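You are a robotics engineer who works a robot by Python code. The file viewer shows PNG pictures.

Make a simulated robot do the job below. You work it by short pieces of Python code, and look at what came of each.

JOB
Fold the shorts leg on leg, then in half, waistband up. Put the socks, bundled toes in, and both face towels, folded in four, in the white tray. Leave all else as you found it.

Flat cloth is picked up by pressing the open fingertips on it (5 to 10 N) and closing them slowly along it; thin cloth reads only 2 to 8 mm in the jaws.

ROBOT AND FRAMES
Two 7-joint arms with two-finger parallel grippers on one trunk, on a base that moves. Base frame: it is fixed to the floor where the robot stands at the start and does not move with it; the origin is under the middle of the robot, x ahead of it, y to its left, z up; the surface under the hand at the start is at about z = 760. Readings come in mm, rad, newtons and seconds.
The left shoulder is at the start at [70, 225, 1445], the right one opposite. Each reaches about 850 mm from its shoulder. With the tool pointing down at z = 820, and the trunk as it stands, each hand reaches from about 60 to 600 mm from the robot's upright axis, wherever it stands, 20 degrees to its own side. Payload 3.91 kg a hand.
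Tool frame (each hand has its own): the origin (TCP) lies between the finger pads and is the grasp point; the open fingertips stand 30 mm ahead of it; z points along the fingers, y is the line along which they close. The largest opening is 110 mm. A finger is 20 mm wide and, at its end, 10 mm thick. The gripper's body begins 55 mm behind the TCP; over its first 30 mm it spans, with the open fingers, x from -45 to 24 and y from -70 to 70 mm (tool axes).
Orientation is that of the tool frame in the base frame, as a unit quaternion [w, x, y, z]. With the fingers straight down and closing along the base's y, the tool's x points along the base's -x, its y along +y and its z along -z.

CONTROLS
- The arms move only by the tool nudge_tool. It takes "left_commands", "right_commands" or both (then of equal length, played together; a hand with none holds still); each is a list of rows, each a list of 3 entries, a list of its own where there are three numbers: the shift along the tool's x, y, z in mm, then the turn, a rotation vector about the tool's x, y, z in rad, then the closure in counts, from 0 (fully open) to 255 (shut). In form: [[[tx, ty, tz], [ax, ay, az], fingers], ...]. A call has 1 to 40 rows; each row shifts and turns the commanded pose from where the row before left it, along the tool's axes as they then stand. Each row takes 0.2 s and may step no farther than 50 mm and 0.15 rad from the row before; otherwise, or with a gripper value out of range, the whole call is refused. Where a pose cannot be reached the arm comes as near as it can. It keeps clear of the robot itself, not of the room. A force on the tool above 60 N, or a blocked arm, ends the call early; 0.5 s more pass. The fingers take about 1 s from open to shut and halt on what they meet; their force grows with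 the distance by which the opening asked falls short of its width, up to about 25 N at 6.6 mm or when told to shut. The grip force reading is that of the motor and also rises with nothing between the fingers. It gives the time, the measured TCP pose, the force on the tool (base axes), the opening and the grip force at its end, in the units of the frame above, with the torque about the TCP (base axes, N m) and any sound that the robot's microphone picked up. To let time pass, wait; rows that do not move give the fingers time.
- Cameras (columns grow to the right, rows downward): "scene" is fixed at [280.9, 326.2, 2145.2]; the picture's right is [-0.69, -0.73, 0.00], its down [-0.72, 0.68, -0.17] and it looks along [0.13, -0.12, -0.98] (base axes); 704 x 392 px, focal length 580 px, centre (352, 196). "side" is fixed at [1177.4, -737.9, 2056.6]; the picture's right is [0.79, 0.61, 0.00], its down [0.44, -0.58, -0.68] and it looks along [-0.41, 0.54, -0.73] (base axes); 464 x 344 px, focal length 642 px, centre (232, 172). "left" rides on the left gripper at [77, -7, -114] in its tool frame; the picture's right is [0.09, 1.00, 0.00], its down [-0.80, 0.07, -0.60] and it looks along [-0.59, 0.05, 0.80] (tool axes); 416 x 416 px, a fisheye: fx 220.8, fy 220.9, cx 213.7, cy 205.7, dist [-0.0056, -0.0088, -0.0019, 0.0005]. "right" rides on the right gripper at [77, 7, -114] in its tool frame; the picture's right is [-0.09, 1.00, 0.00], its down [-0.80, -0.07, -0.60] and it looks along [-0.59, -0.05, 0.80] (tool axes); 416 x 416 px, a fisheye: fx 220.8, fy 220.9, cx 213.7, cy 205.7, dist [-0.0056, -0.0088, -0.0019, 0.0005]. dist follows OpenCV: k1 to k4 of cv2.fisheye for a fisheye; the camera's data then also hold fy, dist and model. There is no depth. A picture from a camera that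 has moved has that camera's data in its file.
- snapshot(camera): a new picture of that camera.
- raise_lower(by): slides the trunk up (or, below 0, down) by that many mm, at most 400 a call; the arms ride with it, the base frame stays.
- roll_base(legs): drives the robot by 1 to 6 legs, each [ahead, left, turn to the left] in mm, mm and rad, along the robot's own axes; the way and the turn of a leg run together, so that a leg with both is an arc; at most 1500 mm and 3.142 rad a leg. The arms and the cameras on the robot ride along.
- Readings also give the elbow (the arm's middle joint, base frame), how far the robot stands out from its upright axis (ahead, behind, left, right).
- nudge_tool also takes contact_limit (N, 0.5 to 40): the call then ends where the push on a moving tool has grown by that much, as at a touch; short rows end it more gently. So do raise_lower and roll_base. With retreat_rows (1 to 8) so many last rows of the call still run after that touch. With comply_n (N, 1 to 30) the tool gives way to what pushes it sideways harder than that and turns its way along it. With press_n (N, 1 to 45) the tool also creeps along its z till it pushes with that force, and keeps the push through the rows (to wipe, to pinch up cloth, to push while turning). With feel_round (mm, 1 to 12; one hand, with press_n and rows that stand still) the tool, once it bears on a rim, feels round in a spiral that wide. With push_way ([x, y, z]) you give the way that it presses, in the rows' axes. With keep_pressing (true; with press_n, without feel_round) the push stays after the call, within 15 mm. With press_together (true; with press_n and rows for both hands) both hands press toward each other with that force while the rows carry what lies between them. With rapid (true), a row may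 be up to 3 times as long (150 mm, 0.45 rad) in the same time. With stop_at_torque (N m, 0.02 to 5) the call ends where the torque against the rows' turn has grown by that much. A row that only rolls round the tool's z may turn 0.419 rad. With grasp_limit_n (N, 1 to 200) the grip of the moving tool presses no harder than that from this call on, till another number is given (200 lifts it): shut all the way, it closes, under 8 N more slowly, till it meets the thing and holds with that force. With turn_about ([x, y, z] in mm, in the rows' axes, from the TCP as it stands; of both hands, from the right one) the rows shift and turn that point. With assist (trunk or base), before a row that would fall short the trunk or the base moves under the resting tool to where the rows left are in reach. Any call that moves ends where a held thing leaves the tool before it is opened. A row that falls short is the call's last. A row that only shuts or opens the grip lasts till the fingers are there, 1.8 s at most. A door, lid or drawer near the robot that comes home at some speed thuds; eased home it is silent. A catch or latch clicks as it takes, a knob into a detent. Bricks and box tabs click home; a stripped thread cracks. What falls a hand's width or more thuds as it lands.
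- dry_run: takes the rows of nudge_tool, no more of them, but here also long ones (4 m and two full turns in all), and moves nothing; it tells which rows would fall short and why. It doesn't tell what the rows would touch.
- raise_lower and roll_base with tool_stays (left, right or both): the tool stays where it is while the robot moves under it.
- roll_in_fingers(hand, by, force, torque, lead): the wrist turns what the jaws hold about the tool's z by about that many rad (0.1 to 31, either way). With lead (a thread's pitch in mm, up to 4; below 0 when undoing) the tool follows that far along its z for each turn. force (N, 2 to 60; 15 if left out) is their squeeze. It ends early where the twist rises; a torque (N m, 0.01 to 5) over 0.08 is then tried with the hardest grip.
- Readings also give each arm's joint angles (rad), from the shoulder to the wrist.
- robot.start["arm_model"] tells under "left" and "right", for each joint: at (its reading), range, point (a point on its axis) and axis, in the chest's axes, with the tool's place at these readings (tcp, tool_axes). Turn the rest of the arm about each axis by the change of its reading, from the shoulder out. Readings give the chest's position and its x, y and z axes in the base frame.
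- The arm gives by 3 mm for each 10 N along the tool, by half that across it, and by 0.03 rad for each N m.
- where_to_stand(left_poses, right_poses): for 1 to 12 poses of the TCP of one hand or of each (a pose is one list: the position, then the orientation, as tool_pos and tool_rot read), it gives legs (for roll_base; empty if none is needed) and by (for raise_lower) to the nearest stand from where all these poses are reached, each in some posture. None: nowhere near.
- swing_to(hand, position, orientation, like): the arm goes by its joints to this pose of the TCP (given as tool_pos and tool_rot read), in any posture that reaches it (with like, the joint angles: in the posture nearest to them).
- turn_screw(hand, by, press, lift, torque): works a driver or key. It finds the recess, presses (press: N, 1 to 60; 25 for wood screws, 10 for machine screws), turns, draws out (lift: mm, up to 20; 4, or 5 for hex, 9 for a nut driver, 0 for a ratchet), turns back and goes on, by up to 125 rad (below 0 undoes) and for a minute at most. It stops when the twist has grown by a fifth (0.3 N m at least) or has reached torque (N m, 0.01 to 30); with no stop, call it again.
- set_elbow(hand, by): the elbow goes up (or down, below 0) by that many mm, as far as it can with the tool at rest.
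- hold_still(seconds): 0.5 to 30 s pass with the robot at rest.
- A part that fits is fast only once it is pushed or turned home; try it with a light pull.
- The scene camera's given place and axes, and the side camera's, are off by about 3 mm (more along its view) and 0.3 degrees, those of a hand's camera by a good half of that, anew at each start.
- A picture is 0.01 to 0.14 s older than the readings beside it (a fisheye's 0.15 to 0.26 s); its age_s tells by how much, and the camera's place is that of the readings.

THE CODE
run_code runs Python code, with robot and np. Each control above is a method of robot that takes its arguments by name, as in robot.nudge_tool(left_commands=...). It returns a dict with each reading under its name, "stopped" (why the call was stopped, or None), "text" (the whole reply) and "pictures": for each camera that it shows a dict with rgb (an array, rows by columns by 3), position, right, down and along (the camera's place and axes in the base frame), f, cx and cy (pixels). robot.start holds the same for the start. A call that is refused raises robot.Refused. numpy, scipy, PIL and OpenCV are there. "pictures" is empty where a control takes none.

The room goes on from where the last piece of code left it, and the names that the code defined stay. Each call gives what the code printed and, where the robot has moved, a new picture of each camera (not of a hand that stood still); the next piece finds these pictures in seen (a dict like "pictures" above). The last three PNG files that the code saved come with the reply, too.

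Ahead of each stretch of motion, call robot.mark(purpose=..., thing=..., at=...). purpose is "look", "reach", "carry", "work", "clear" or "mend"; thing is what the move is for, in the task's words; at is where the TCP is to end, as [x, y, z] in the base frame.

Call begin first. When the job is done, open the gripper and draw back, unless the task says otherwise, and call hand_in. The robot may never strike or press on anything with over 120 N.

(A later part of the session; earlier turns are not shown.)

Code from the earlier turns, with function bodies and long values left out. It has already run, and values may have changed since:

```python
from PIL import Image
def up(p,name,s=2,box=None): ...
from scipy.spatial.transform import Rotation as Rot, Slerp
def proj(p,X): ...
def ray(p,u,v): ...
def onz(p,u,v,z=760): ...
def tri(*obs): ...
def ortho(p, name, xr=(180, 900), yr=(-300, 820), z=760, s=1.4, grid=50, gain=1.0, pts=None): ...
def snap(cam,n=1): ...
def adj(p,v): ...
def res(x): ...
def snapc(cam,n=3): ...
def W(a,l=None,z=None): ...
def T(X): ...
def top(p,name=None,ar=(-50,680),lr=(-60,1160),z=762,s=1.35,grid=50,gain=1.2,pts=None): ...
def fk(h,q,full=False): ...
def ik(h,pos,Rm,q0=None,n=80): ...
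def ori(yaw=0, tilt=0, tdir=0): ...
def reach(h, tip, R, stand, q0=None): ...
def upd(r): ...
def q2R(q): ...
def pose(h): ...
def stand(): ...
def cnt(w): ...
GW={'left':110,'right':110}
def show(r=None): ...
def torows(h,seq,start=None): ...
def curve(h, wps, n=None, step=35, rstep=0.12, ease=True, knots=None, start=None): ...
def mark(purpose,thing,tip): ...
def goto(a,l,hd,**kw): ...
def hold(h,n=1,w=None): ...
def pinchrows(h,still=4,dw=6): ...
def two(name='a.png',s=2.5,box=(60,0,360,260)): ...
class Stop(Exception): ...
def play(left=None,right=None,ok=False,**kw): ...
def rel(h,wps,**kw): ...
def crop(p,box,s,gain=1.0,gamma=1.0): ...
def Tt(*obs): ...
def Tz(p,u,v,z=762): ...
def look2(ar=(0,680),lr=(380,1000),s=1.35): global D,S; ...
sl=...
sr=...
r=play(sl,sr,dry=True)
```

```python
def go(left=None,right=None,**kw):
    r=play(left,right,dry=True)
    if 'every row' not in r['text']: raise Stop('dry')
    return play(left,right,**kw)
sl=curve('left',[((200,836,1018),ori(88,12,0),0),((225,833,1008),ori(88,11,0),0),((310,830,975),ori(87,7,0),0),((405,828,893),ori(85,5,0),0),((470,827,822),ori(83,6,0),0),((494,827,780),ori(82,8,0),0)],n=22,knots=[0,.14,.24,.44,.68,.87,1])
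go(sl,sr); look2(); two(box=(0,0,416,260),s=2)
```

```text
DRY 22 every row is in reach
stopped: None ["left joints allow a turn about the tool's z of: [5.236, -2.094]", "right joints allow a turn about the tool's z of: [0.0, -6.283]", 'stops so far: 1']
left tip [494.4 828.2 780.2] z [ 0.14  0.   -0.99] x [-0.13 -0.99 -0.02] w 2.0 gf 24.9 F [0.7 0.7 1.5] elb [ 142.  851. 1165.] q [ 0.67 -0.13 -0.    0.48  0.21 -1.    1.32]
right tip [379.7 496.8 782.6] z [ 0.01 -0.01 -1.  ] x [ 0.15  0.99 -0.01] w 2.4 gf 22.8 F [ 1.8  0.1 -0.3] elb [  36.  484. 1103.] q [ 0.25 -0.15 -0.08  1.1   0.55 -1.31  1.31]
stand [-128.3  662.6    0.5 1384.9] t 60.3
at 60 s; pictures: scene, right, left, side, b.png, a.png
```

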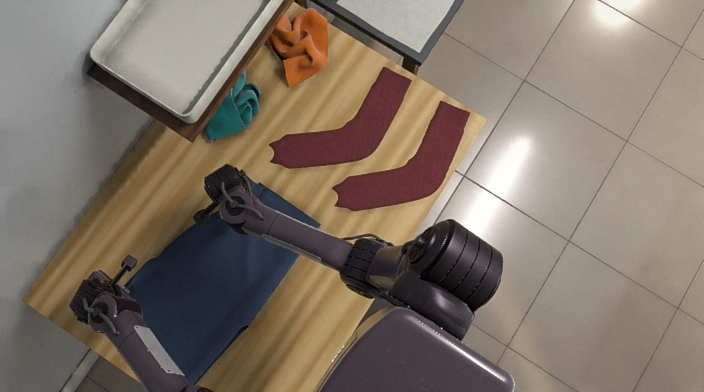

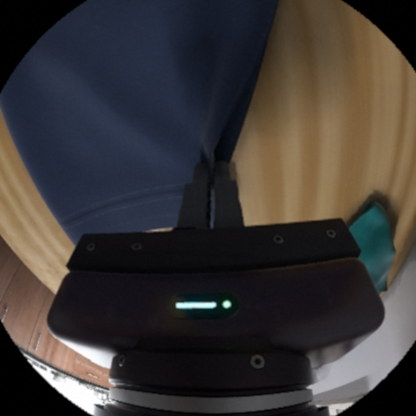

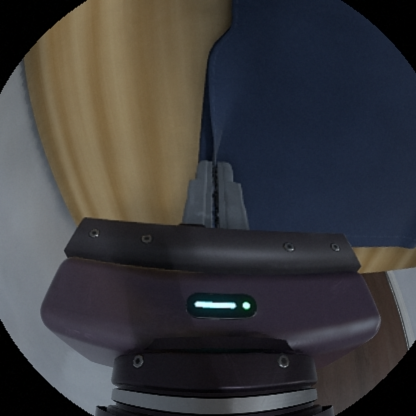

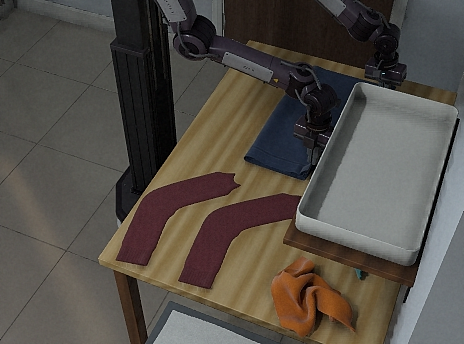

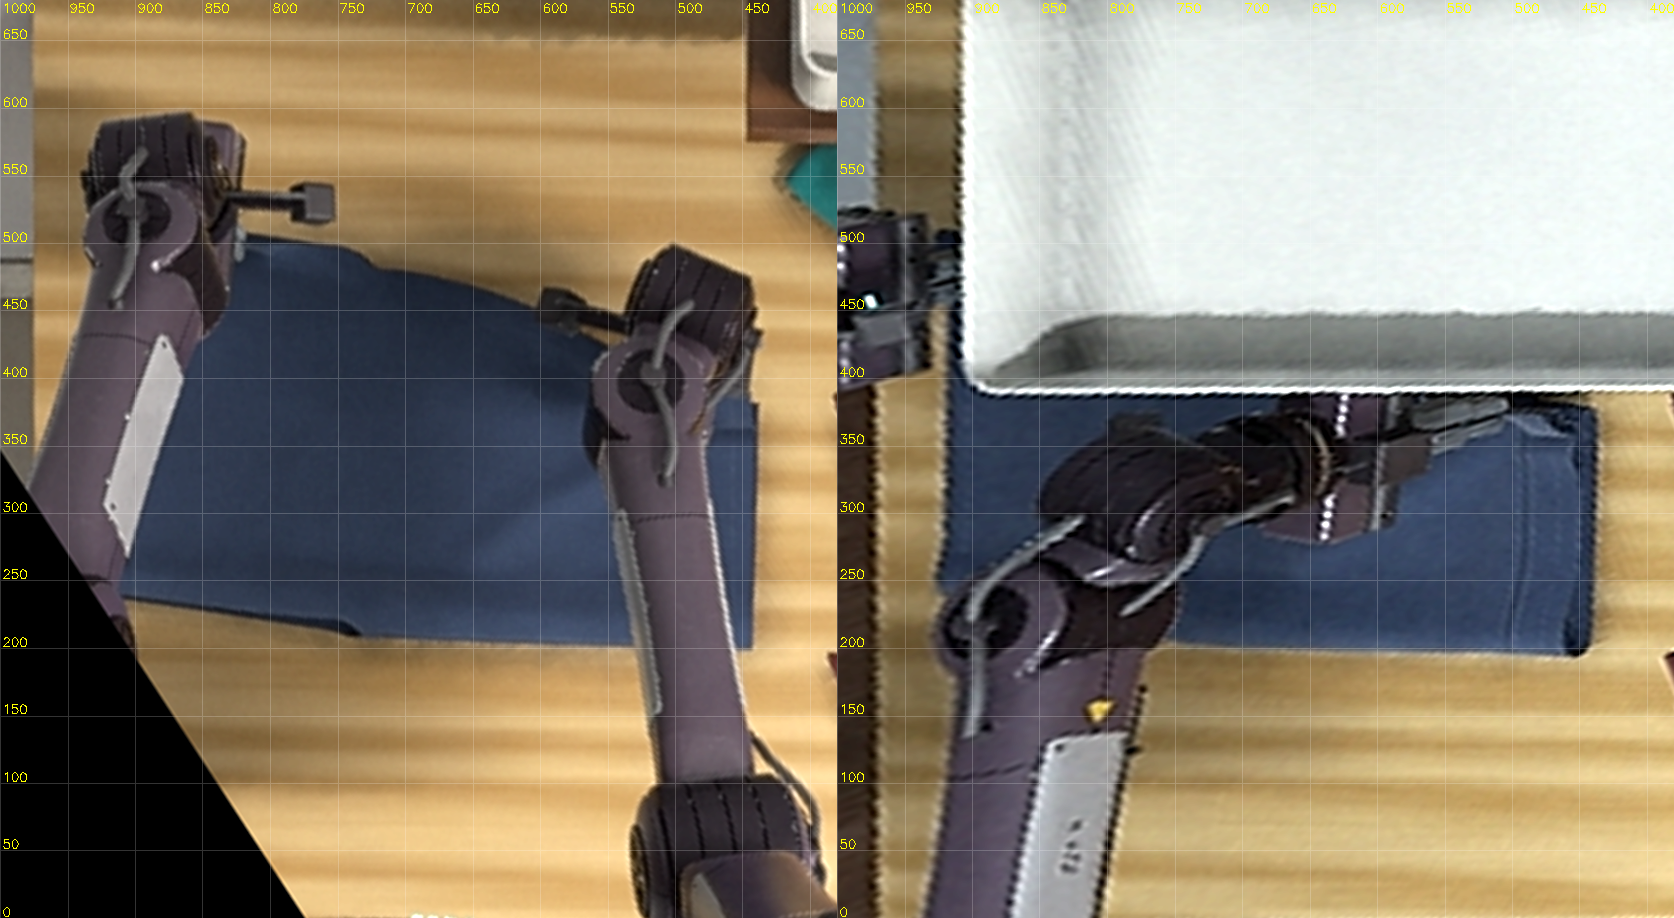

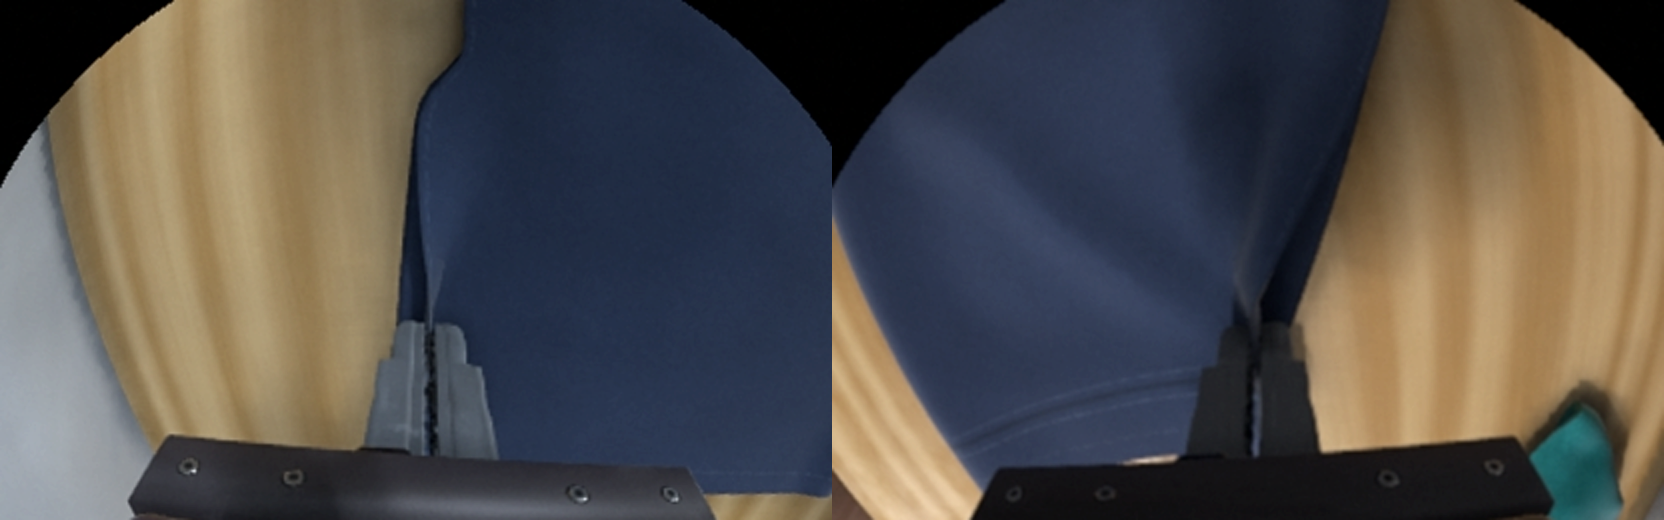

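```python
mark('clear','shorts',(310,440,850))
pl,Rl=pose('left'); pr,Rr=pose('right')
sl=[(pl+[0,0,0],Rl,16),(pl+[1,0,0],Rl,28),(pl+[2,0,1],Rl,34)]; sr=[(pr+[-2,0,-2],Rr,16),(pr+[-3,0,-2],Rr,28),(pr+[-3,0,-1],Rr,34)]
GW['left']=GW['right']=34
sl+=curve('left',[(pl+[0,0,35],Rl,34),(pl+[-110,110,110],ori(85),44)],n=10,knots=[0,.3,1],start=sl[-1][:2]); sr+=curve('right',[(pr+[-5,0,35],Rr,34),((300,425,855),ori(-80),50)],n=10,knots=[0,.35,1],start=sr[-1][:2])
go(sl,sr); look2(); two(box=(0,0,416,260),s=2)
D=snapc('side',10);Image.fromarray(crop(D,(225,100,345,195),10,3)).save('c.png')
```

```text
DRY 13 every row is in reach
stopped: None ["left joints allow a turn about the tool's z of: [1.745, -2.793]", "right joints allow a turn about the tool's z of: [2.793, -5.411]", 'stops so far: 1']
left tip [383.4 937.6 889.6] z [ 0. -0. -1.] x [-0.09 -1.    0.  ] w 43.0 gf 0.0 F [-0.2 -0.   0. ] elb [  25.  900. 1097.] q [ 0.22  0.04  0.02  1.45  0.35 -1.67  1.09]
right tip [299.9 424.2 854.7] z [-0.  0. -1.] x [-0.18  0.98  0.  ] w 50.4 gf 0.1 F [ 2.3  1.2 -0.1] elb [ -57.  434. 1084.] q [-0.07  0.02 -0.06  1.67  0.49 -1.61  0.98]
stand [-128.3  662.6    0.5 1384.9] t 64.2
at 64 s; pictures: scene, right, left, side, b.png, a.png, c.png
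```

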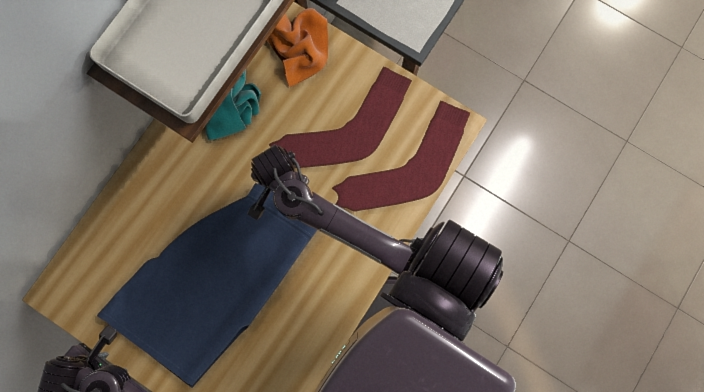

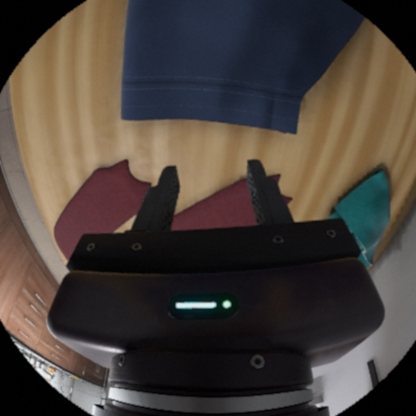

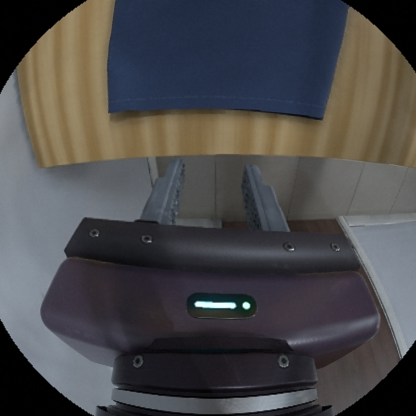

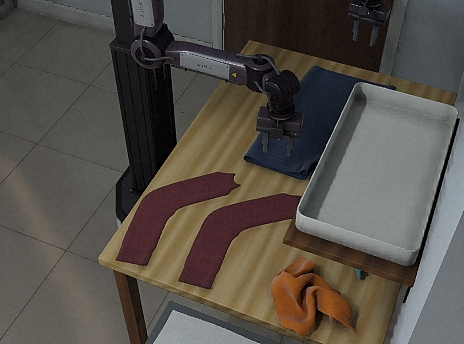

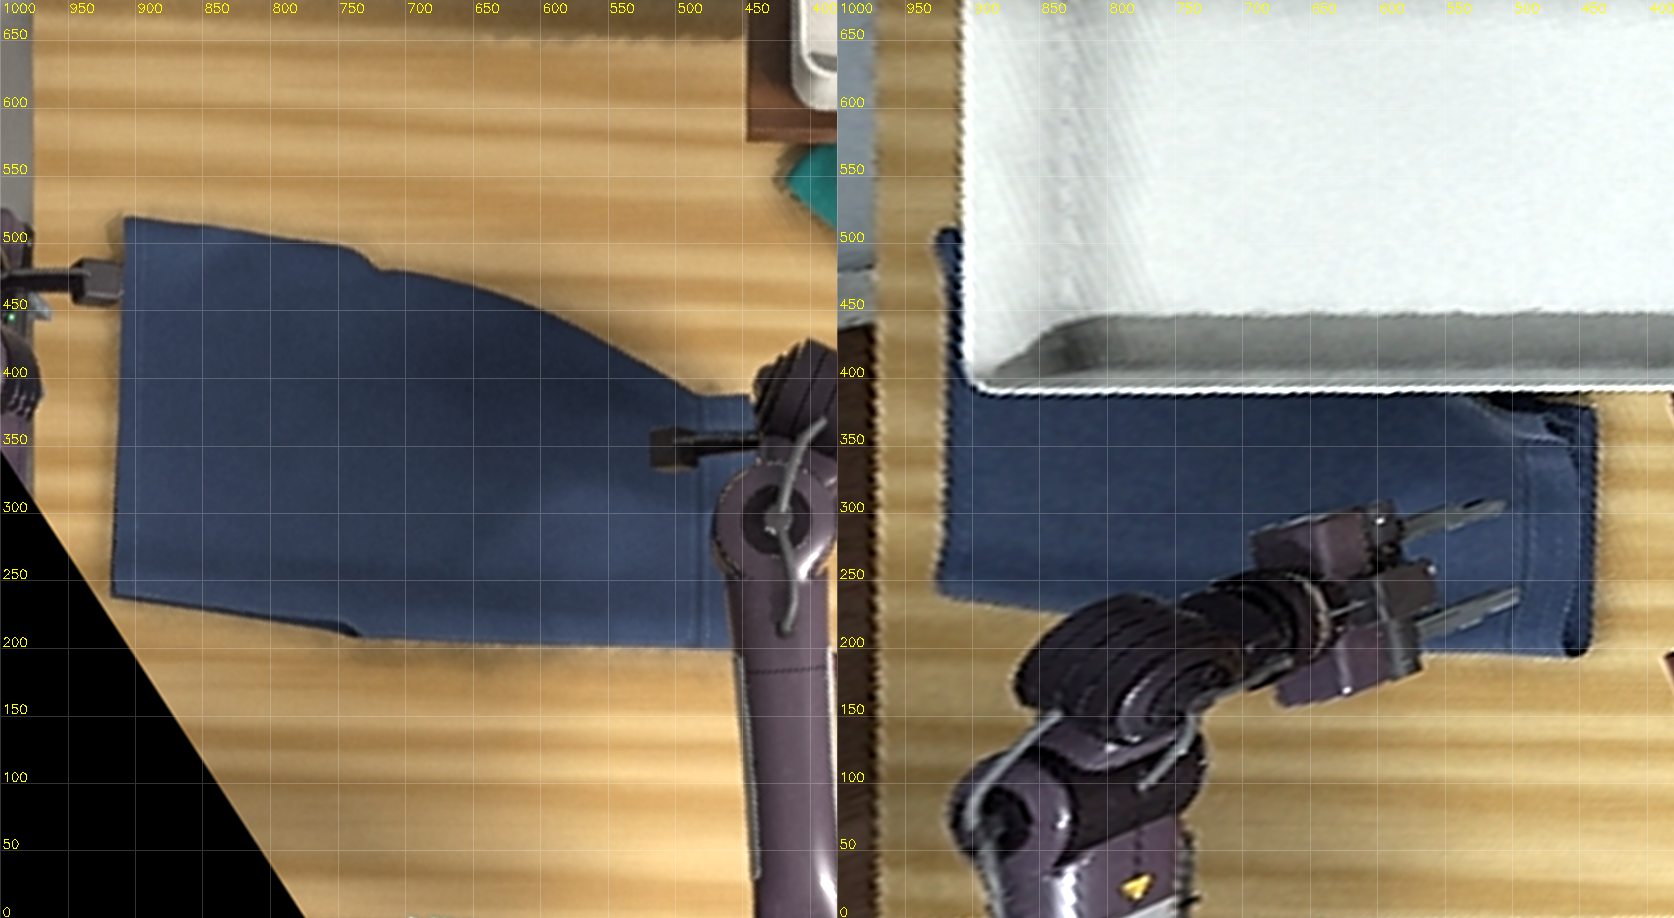

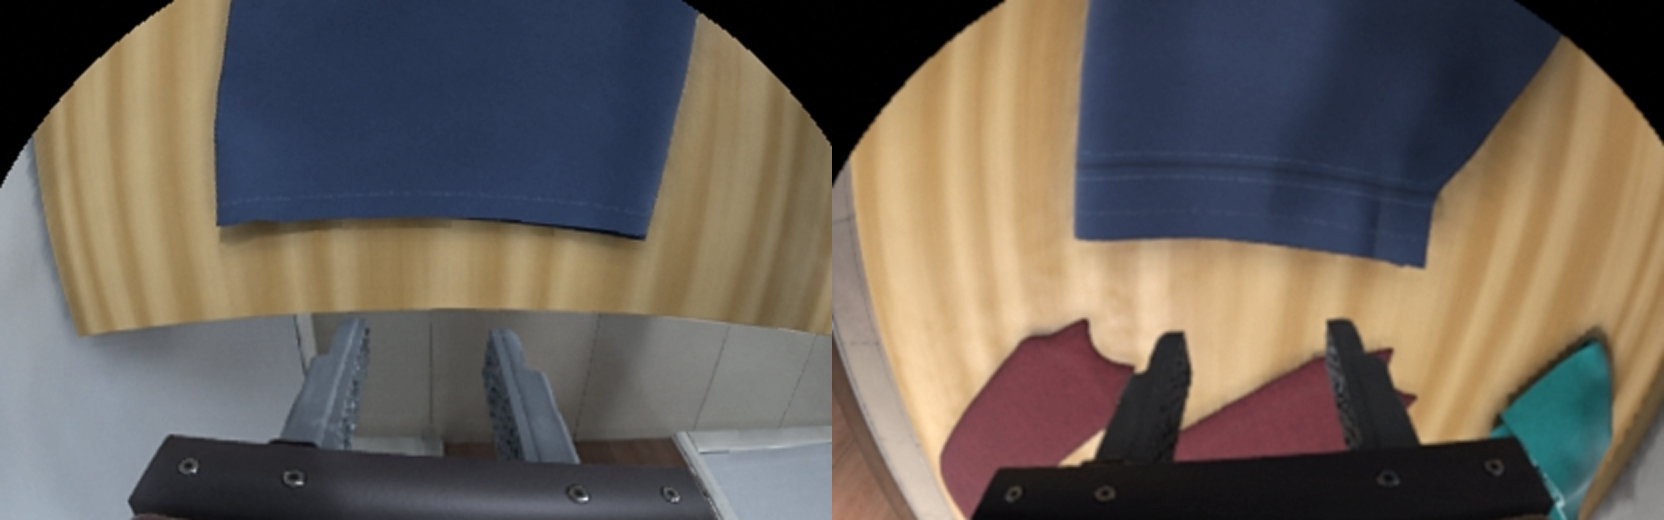

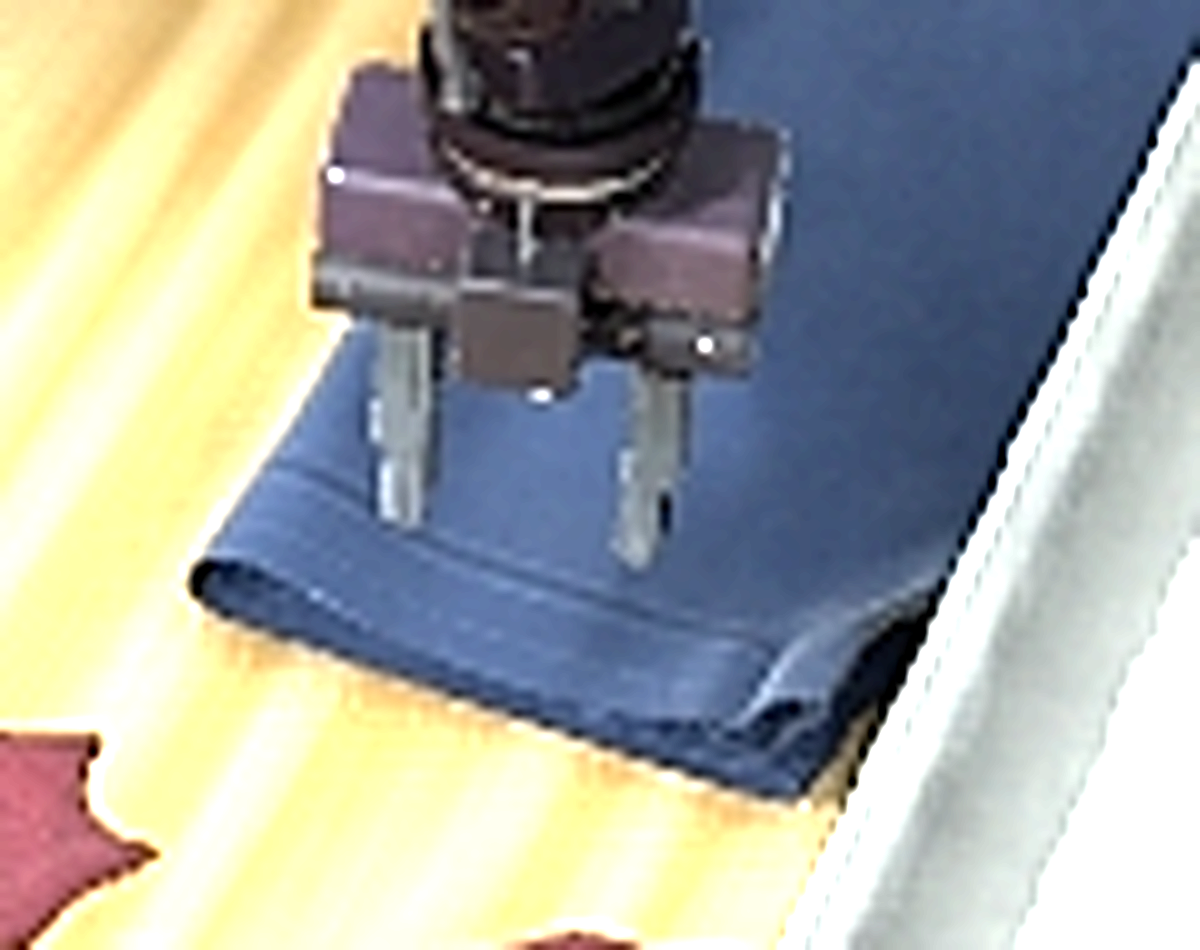

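```python
mark('reach','shorts',(290,461,765))
goto(-135,520,0)
RW=ori(-2,7,90)
sl=curve('left',[((300,520,850),ori(15,5,90),50),((290,461,810),RW,50),((290,461,774),RW,50)],n=20)
sr=curve('right',[((215,190,865),ori(-85),46)],n=12)
go(sl,sr); two(box=(110,40,310,240),s=4)
```

```text
stopped: None ['stops so far: 1']
left tip [378.9 789.4 890. ] z [ 0. -0. -1.] x [-0.1  -0.99  0.  ] w 43.0 gf 0.0 F [-0.9 -0.2 -0.4] elb [  20.  756. 1097.] q [ 0.22  0.04  0.02  1.45  0.35 -1.67  1.09]
right tip [291.  277.  854.5] z [-0.    0.01 -1.  ] x [-0.17  0.99  0.01] w 50.4 gf 0.1 F [ 1.9  0.8 -0.7] elb [ -65.  291. 1084.] q [-0.07  0.02 -0.06  1.67  0.49 -1.61  0.98]
stand [-134.5  517.8    0.1 1384.9] t 66.1
DRY 20 every row is in reach
stopped: None ["left joints allow a turn about the tool's z of: [2.618, 0.0]", "right joints allow a turn about the tool's z of: [2.793, -4.189]", 'stops so far: 1']
left tip [289.8 460.7 774.4] z [-0.    0.12 -0.99] x [-1.    0.03  0.01] w 49.0 gf 0.0 F [-0.4  1.4  0.5] elb [  93.  681. 1137.] q [ 0.52 -0.16 -0.9   0.77 -0.76 -1.23  1.55]
right tip [214.9 191.5 865.3] z [ 0.01 -0.   -1.  ] x [-0.09  1.   -0.  ] w 47.6 gf 0.0 F [ 1.9 -0.2 -0.9] elb [-126.  303. 1091.] q [-0.27 -0.04  0.22  1.89  0.47 -1.61  0.8 ]
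stand [-134.5  517.8    0.1 1384.7] t 72.4
at 72 s; pictures: scene, right, left, side, a.png
```

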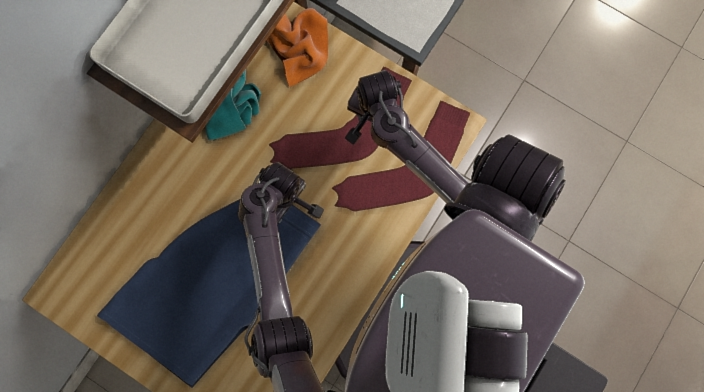

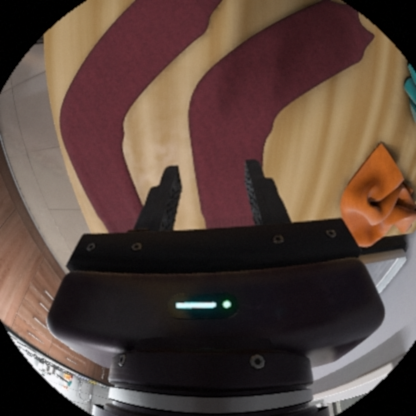

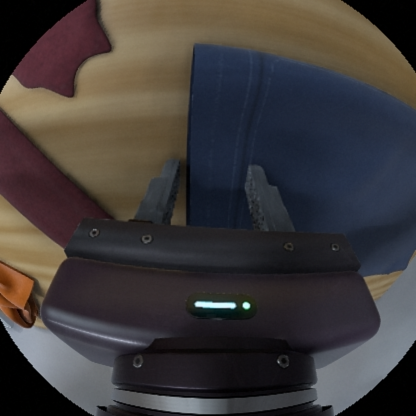

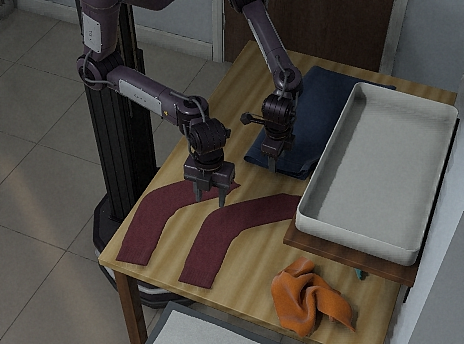

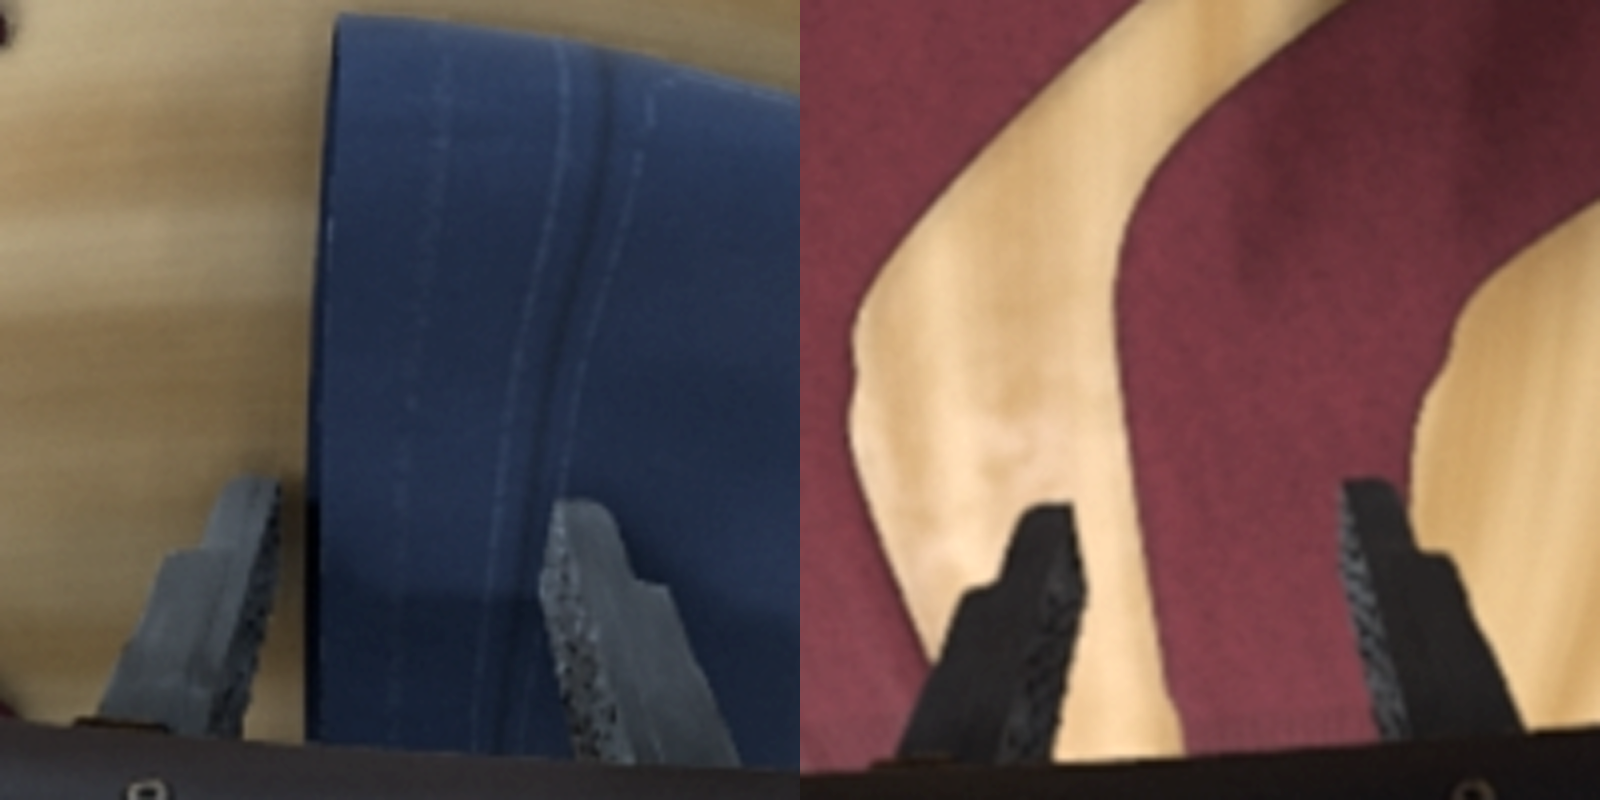

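```python
def scoop(h,inner_sign,thick,wend,still=5,dw=5,maxtilt=16):
    # inner finger (on +y of the tool if inner_sign>0) stays put; outer finger sweeps along the table
    p,R=pose(h); w=GW[h]; M=R.as_matrix(); pin=p+inner_sign*M[:,1]*w/2
    t0=np.arcsin(inner_sign*M[2,1]); seq=[(p,R,w)]*still
    while w>wend:
        w=max(wend,w-dw) if w-dw-wend>3 else wend
        t=max(t0,min(np.radians(maxtilt),np.arcsin(min(.9,thick/w)))) if thick else t0
        R2=R*Rot.from_rotvec([-inner_sign*(t-t0),0,0])
        seq.append((pin-inner_sign*R2.as_matrix()[:,1]*w/2,R2,w))
    return seq+[(seq[-1][0],seq[-1][1],0)]*3
sq=scoop('left',1,6,18)
print([(np.round(s[0],1),s[1].as_matrix()[:,2].round(2),s[2]) for s in sq[4:-2]])
assert sq[-1][1].as_matrix()[1,2]>0.15
play(sq,press_n=7); two(box=(110,40,310,240),s=4)
D=snapc('side',6);Image.fromarray(crop(D,(225,100,345,195),10,3)).save('c.png')
```

```text
[(array([289.8, 460.7, 774.4]), array([-0.  ,  0.12, -0.99]), np.float64(50.0)), (array([289.8, 463.3, 774.4]), array([-0.  ,  0.13, -0.99]), np.float64(45.0)), (array([289.9, 465.8, 774.4]), array([-0.  ,  0.15, -0.99]), np.float64(40.0)), (array([290. , 468.3, 774.4]), array([-0.  ,  0.17, -0.99]), np.float64(35.0)), (array([290.1, 470.9, 774.4]), array([ 0.  ,  0.2 , -0.98]), np.float64(30.0)), (array([290.1, 473.4, 774.4]), array([ 0.  ,  0.24, -0.97]), np.float64(25.0)), (array([290.2, 476.9, 774.9]), array([ 0.  ,  0.28, -0.96]), 18), (array([290.2, 476.9, 774.9]), array([ 0.  ,  0.28, -0.96]), 0)]
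stopped: None ["left hand out of reach, approached as far as the arm can: row 7 (row 7: the arm would meet the robot's body; short by 1.0 mm and 0.0 rad)", "left joints allow a turn about the tool's z of: [0.349, 0.0]", 'stops so far: 1']
left tip [290.4 463.3 764.3] z [ 0.    0.13 -0.99] x [-1.    0.04  0.  ] w 39.2 gf 2.5 F [-0.7 -4.6  5.9] elb [ 111.  672. 1152.] q [ 0.61 -0.19 -1.03  0.65 -0.84 -1.11  1.68]
right tip [214.6 191.2 865.2] z [ 0.01 -0.   -1.  ] x [-0.09  1.   -0.  ] w 47.6 gf 0.0 F [ 0.7 -1.3 -0.5] elb [-126.  303. 1091.] q [-0.27 -0.04  0.22  1.89  0.47 -1.61  0.8 ]
stand [-134.5  517.7    0.1 1385.3] t 74.2
at 74 s; pictures: scene, left, side, a.png, c.png
```

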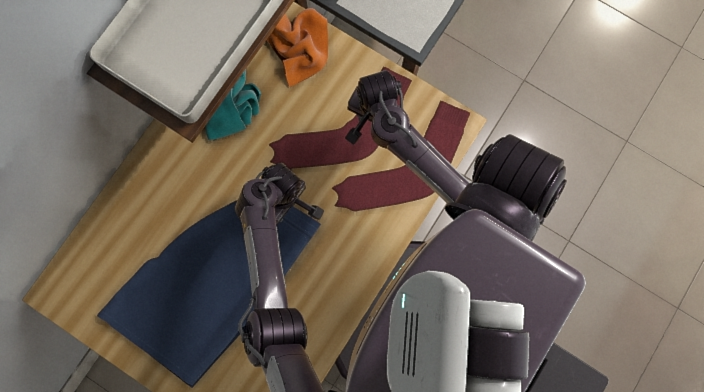

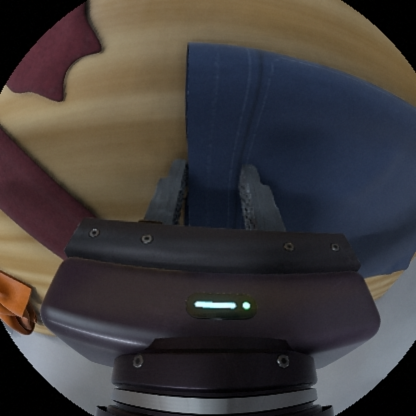

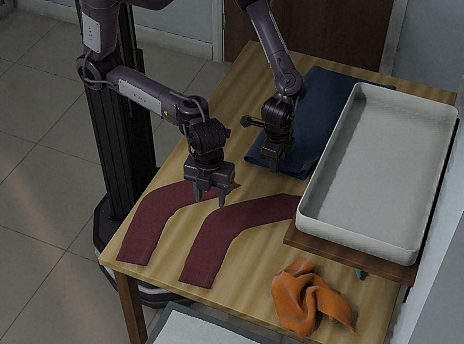

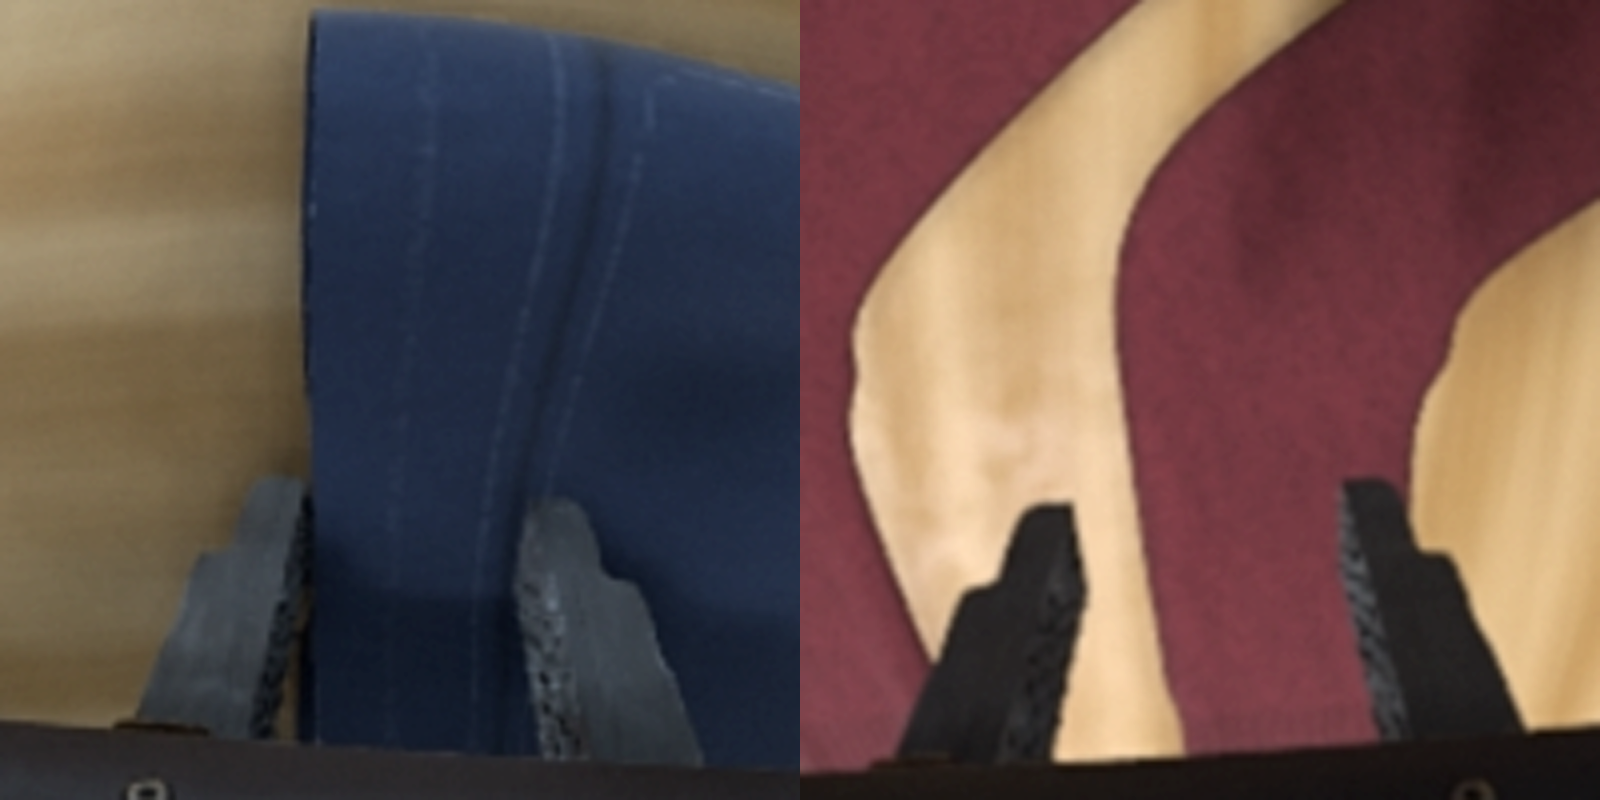

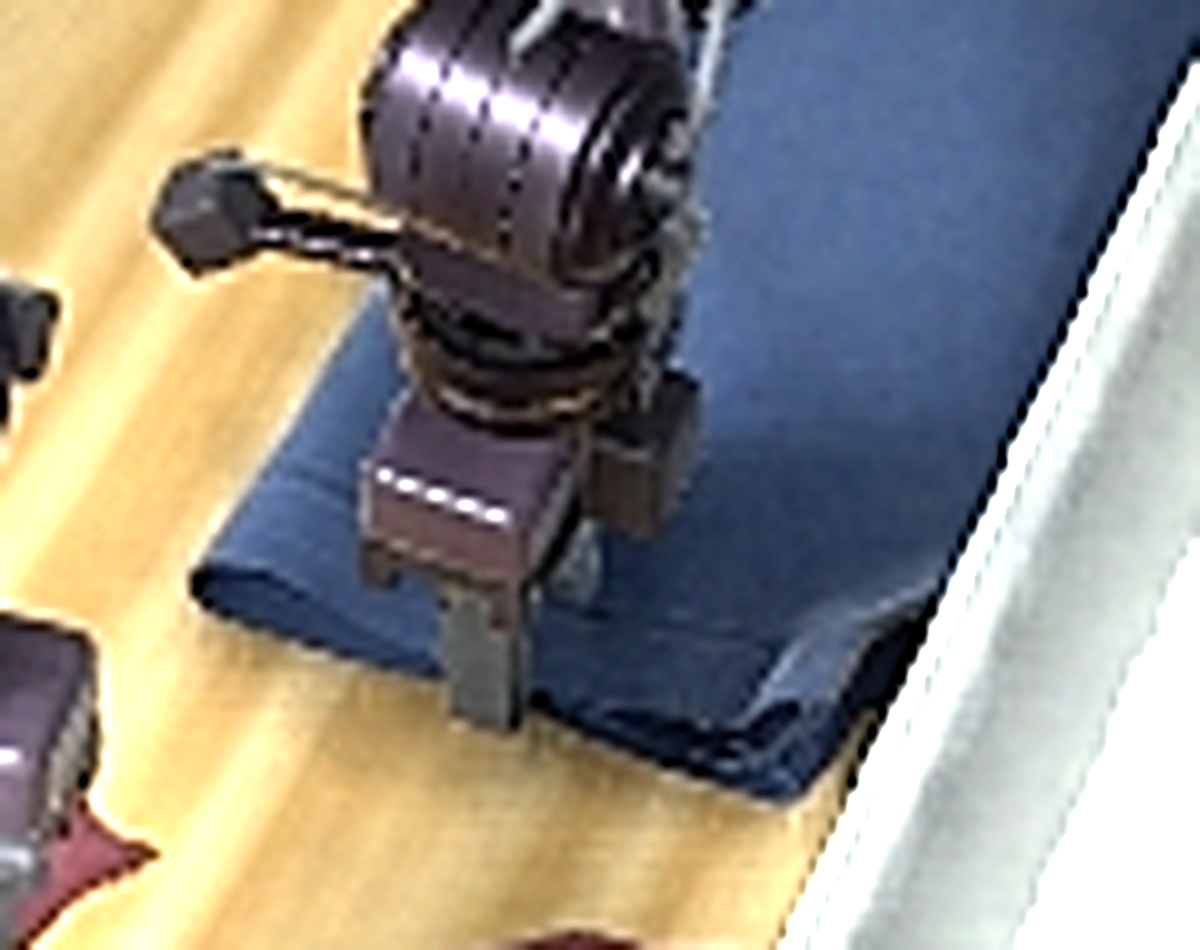

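```python
show(upd(robot.set_elbow(hand='left',by=35)))
GW['left']=40
sq=scoop('left',1,6,18,still=1)
play(sq,dry=True)
```

```text
stopped: None ['left hand out of reach, approached as far as the arm can: row 1', 'stops so far: 1']
left tip [290.4 463.4 764.3] z [ 0.    0.14 -0.99] x [-1.    0.04  0.  ] w 39.2 gf 1.4 F [-0.4 -3.8  6.6] elb [ 115.  670. 1155.] q [ 0.63 -0.19 -1.05  0.63 -0.87 -1.08  1.72]
right tip [214.6 191.4 865.2] z [ 0.01 -0.   -1.  ] x [-0.09  1.   -0.  ] w 47.6 gf 0.1 F [ 0.5 -1.3 -0.5] elb [-126.  303. 1091.] q [-0.27 -0.04  0.22  1.89  0.47 -1.61  0.8 ]
stand [-134.5  517.8    0.1 1385.2] t 74.7
DRY 8 every row is in reach
at 75 s; pictures: scene, side
```

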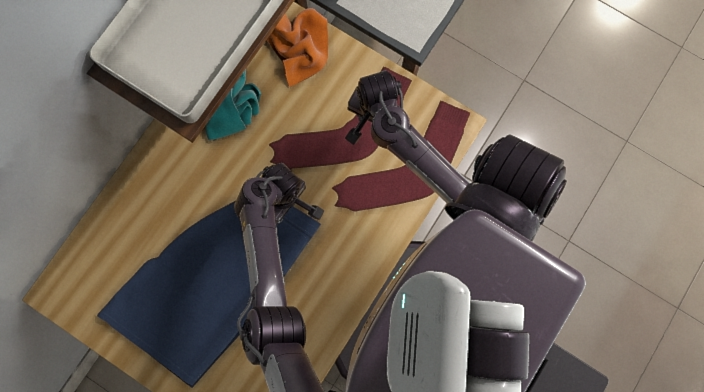

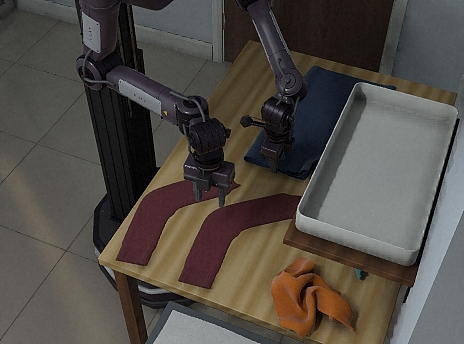

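```python
play(sq,press_n=7); two(box=(110,40,310,240),s=4)
D=snapc('side',6);Image.fromarray(crop(D,(225,100,345,195),10,3)).save('c.png')
```

```text
stopped: None ["left hand out of reach, approached as far as the arm can: row 2 (row 2: the arm would meet the robot's body; short by 1.0 mm and 0.035 rad)", "left joints allow a turn about the tool's z of: [0.698, -0.698]", 'stops so far: 1']
left tip [290.4 464.  764.2] z [ 0.    0.15 -0.99] x [-1.    0.04  0.  ] w 34.2 gf 3.2 F [-0.6 -3.3  6.7] elb [ 114.  668. 1156.] q [ 0.63 -0.2  -1.06  0.62 -0.87 -1.09  1.72]
right tip [214.6 191.3 865.3] z [ 0.01 -0.   -1.  ] x [-0.09  1.   -0.  ] w 47.6 gf 0.1 F [ 0.8 -1.4 -0.5] elb [-126.  303. 1091.] q [-0.27 -0.04  0.22  1.89  0.47 -1.61  0.8 ]
stand [-134.5  517.8    0.1 1385.2] t 75.6
at 76 s; pictures: scene, left, side, a.png, c.png
```

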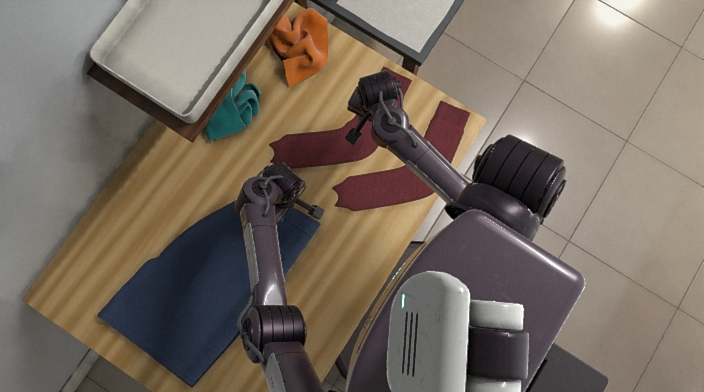

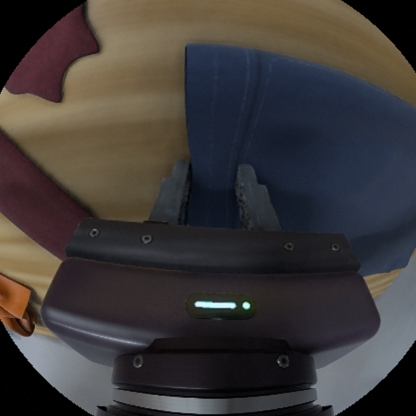

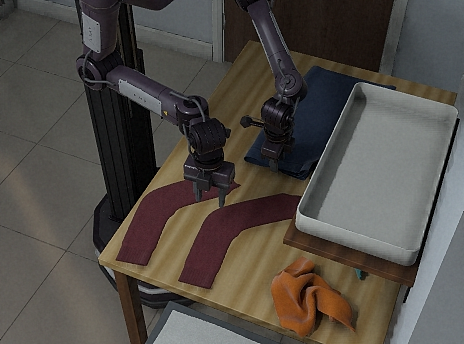

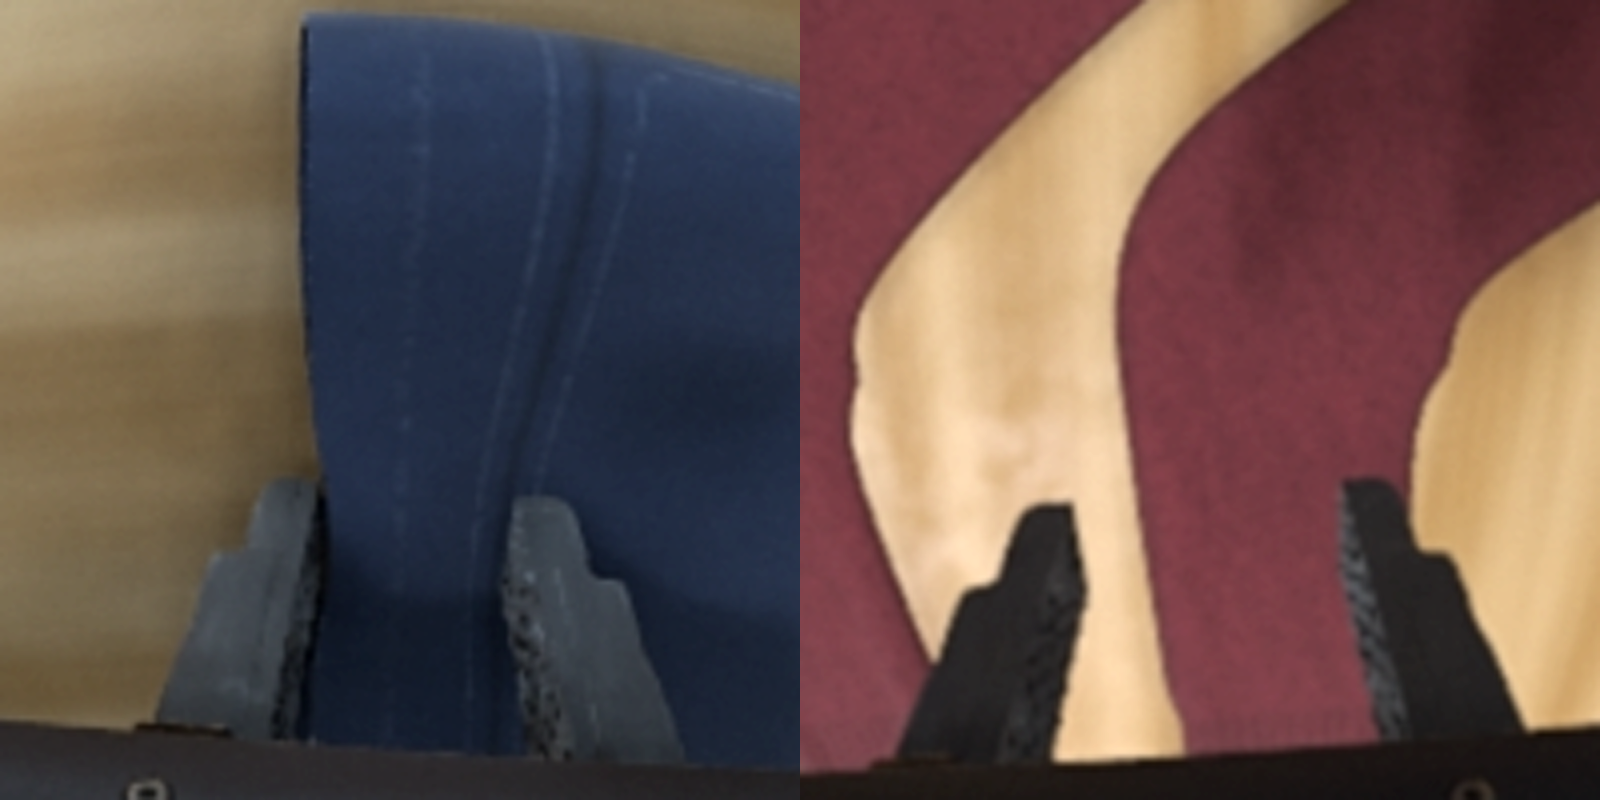

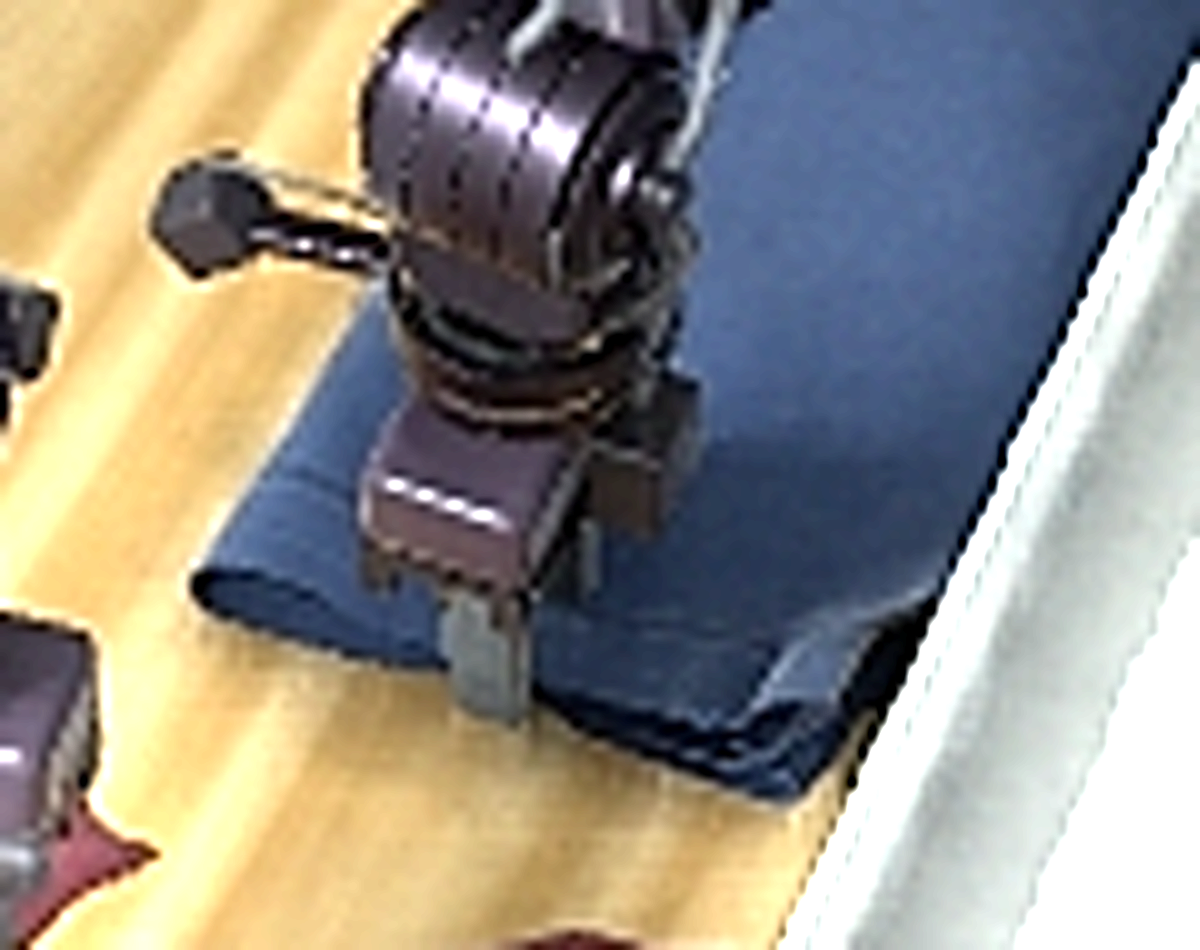

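```python
p,R=pose('left')
sq=[(p+[0,d,0],R,w) for d,w in((3,29),(5.5,24),(8,18),(9,10),(9,0),(9,0),(9,0))]
play(sq,press_n=7); two(box=(110,40,310,240),s=4)
D=snapc('side',6);Image.fromarray(crop(D,(225,100,345,195),10,3)).save('c.png')
```

```text
stopped: None ["left joints allow a turn about the tool's z of: [1.396, -0.873]", 'stops so far: 1']
left tip [291.1 474.9 765. ] z [-0.    0.16 -0.99] x [-1.    0.04  0.01] w 7.6 gf 20.7 F [-0.2 -0.7  6.3] elb [ 114.  676. 1154.] q [ 0.62 -0.17 -1.04  0.65 -0.89 -1.1   1.73]
right tip [214.5 191.3 865.4] z [ 0.01 -0.   -1.  ] x [-0.09  1.   -0.  ] w 47.6 gf 0.1 F [ 0.9 -0.   0.1] elb [-126.  303. 1091.] q [-0.27 -0.04  0.22  1.89  0.47 -1.61  0.8 ]
stand [-134.5  517.8    0.1 1385.2] t 77.2
at 77 s; pictures: scene, left, side, a.png, c.png
```

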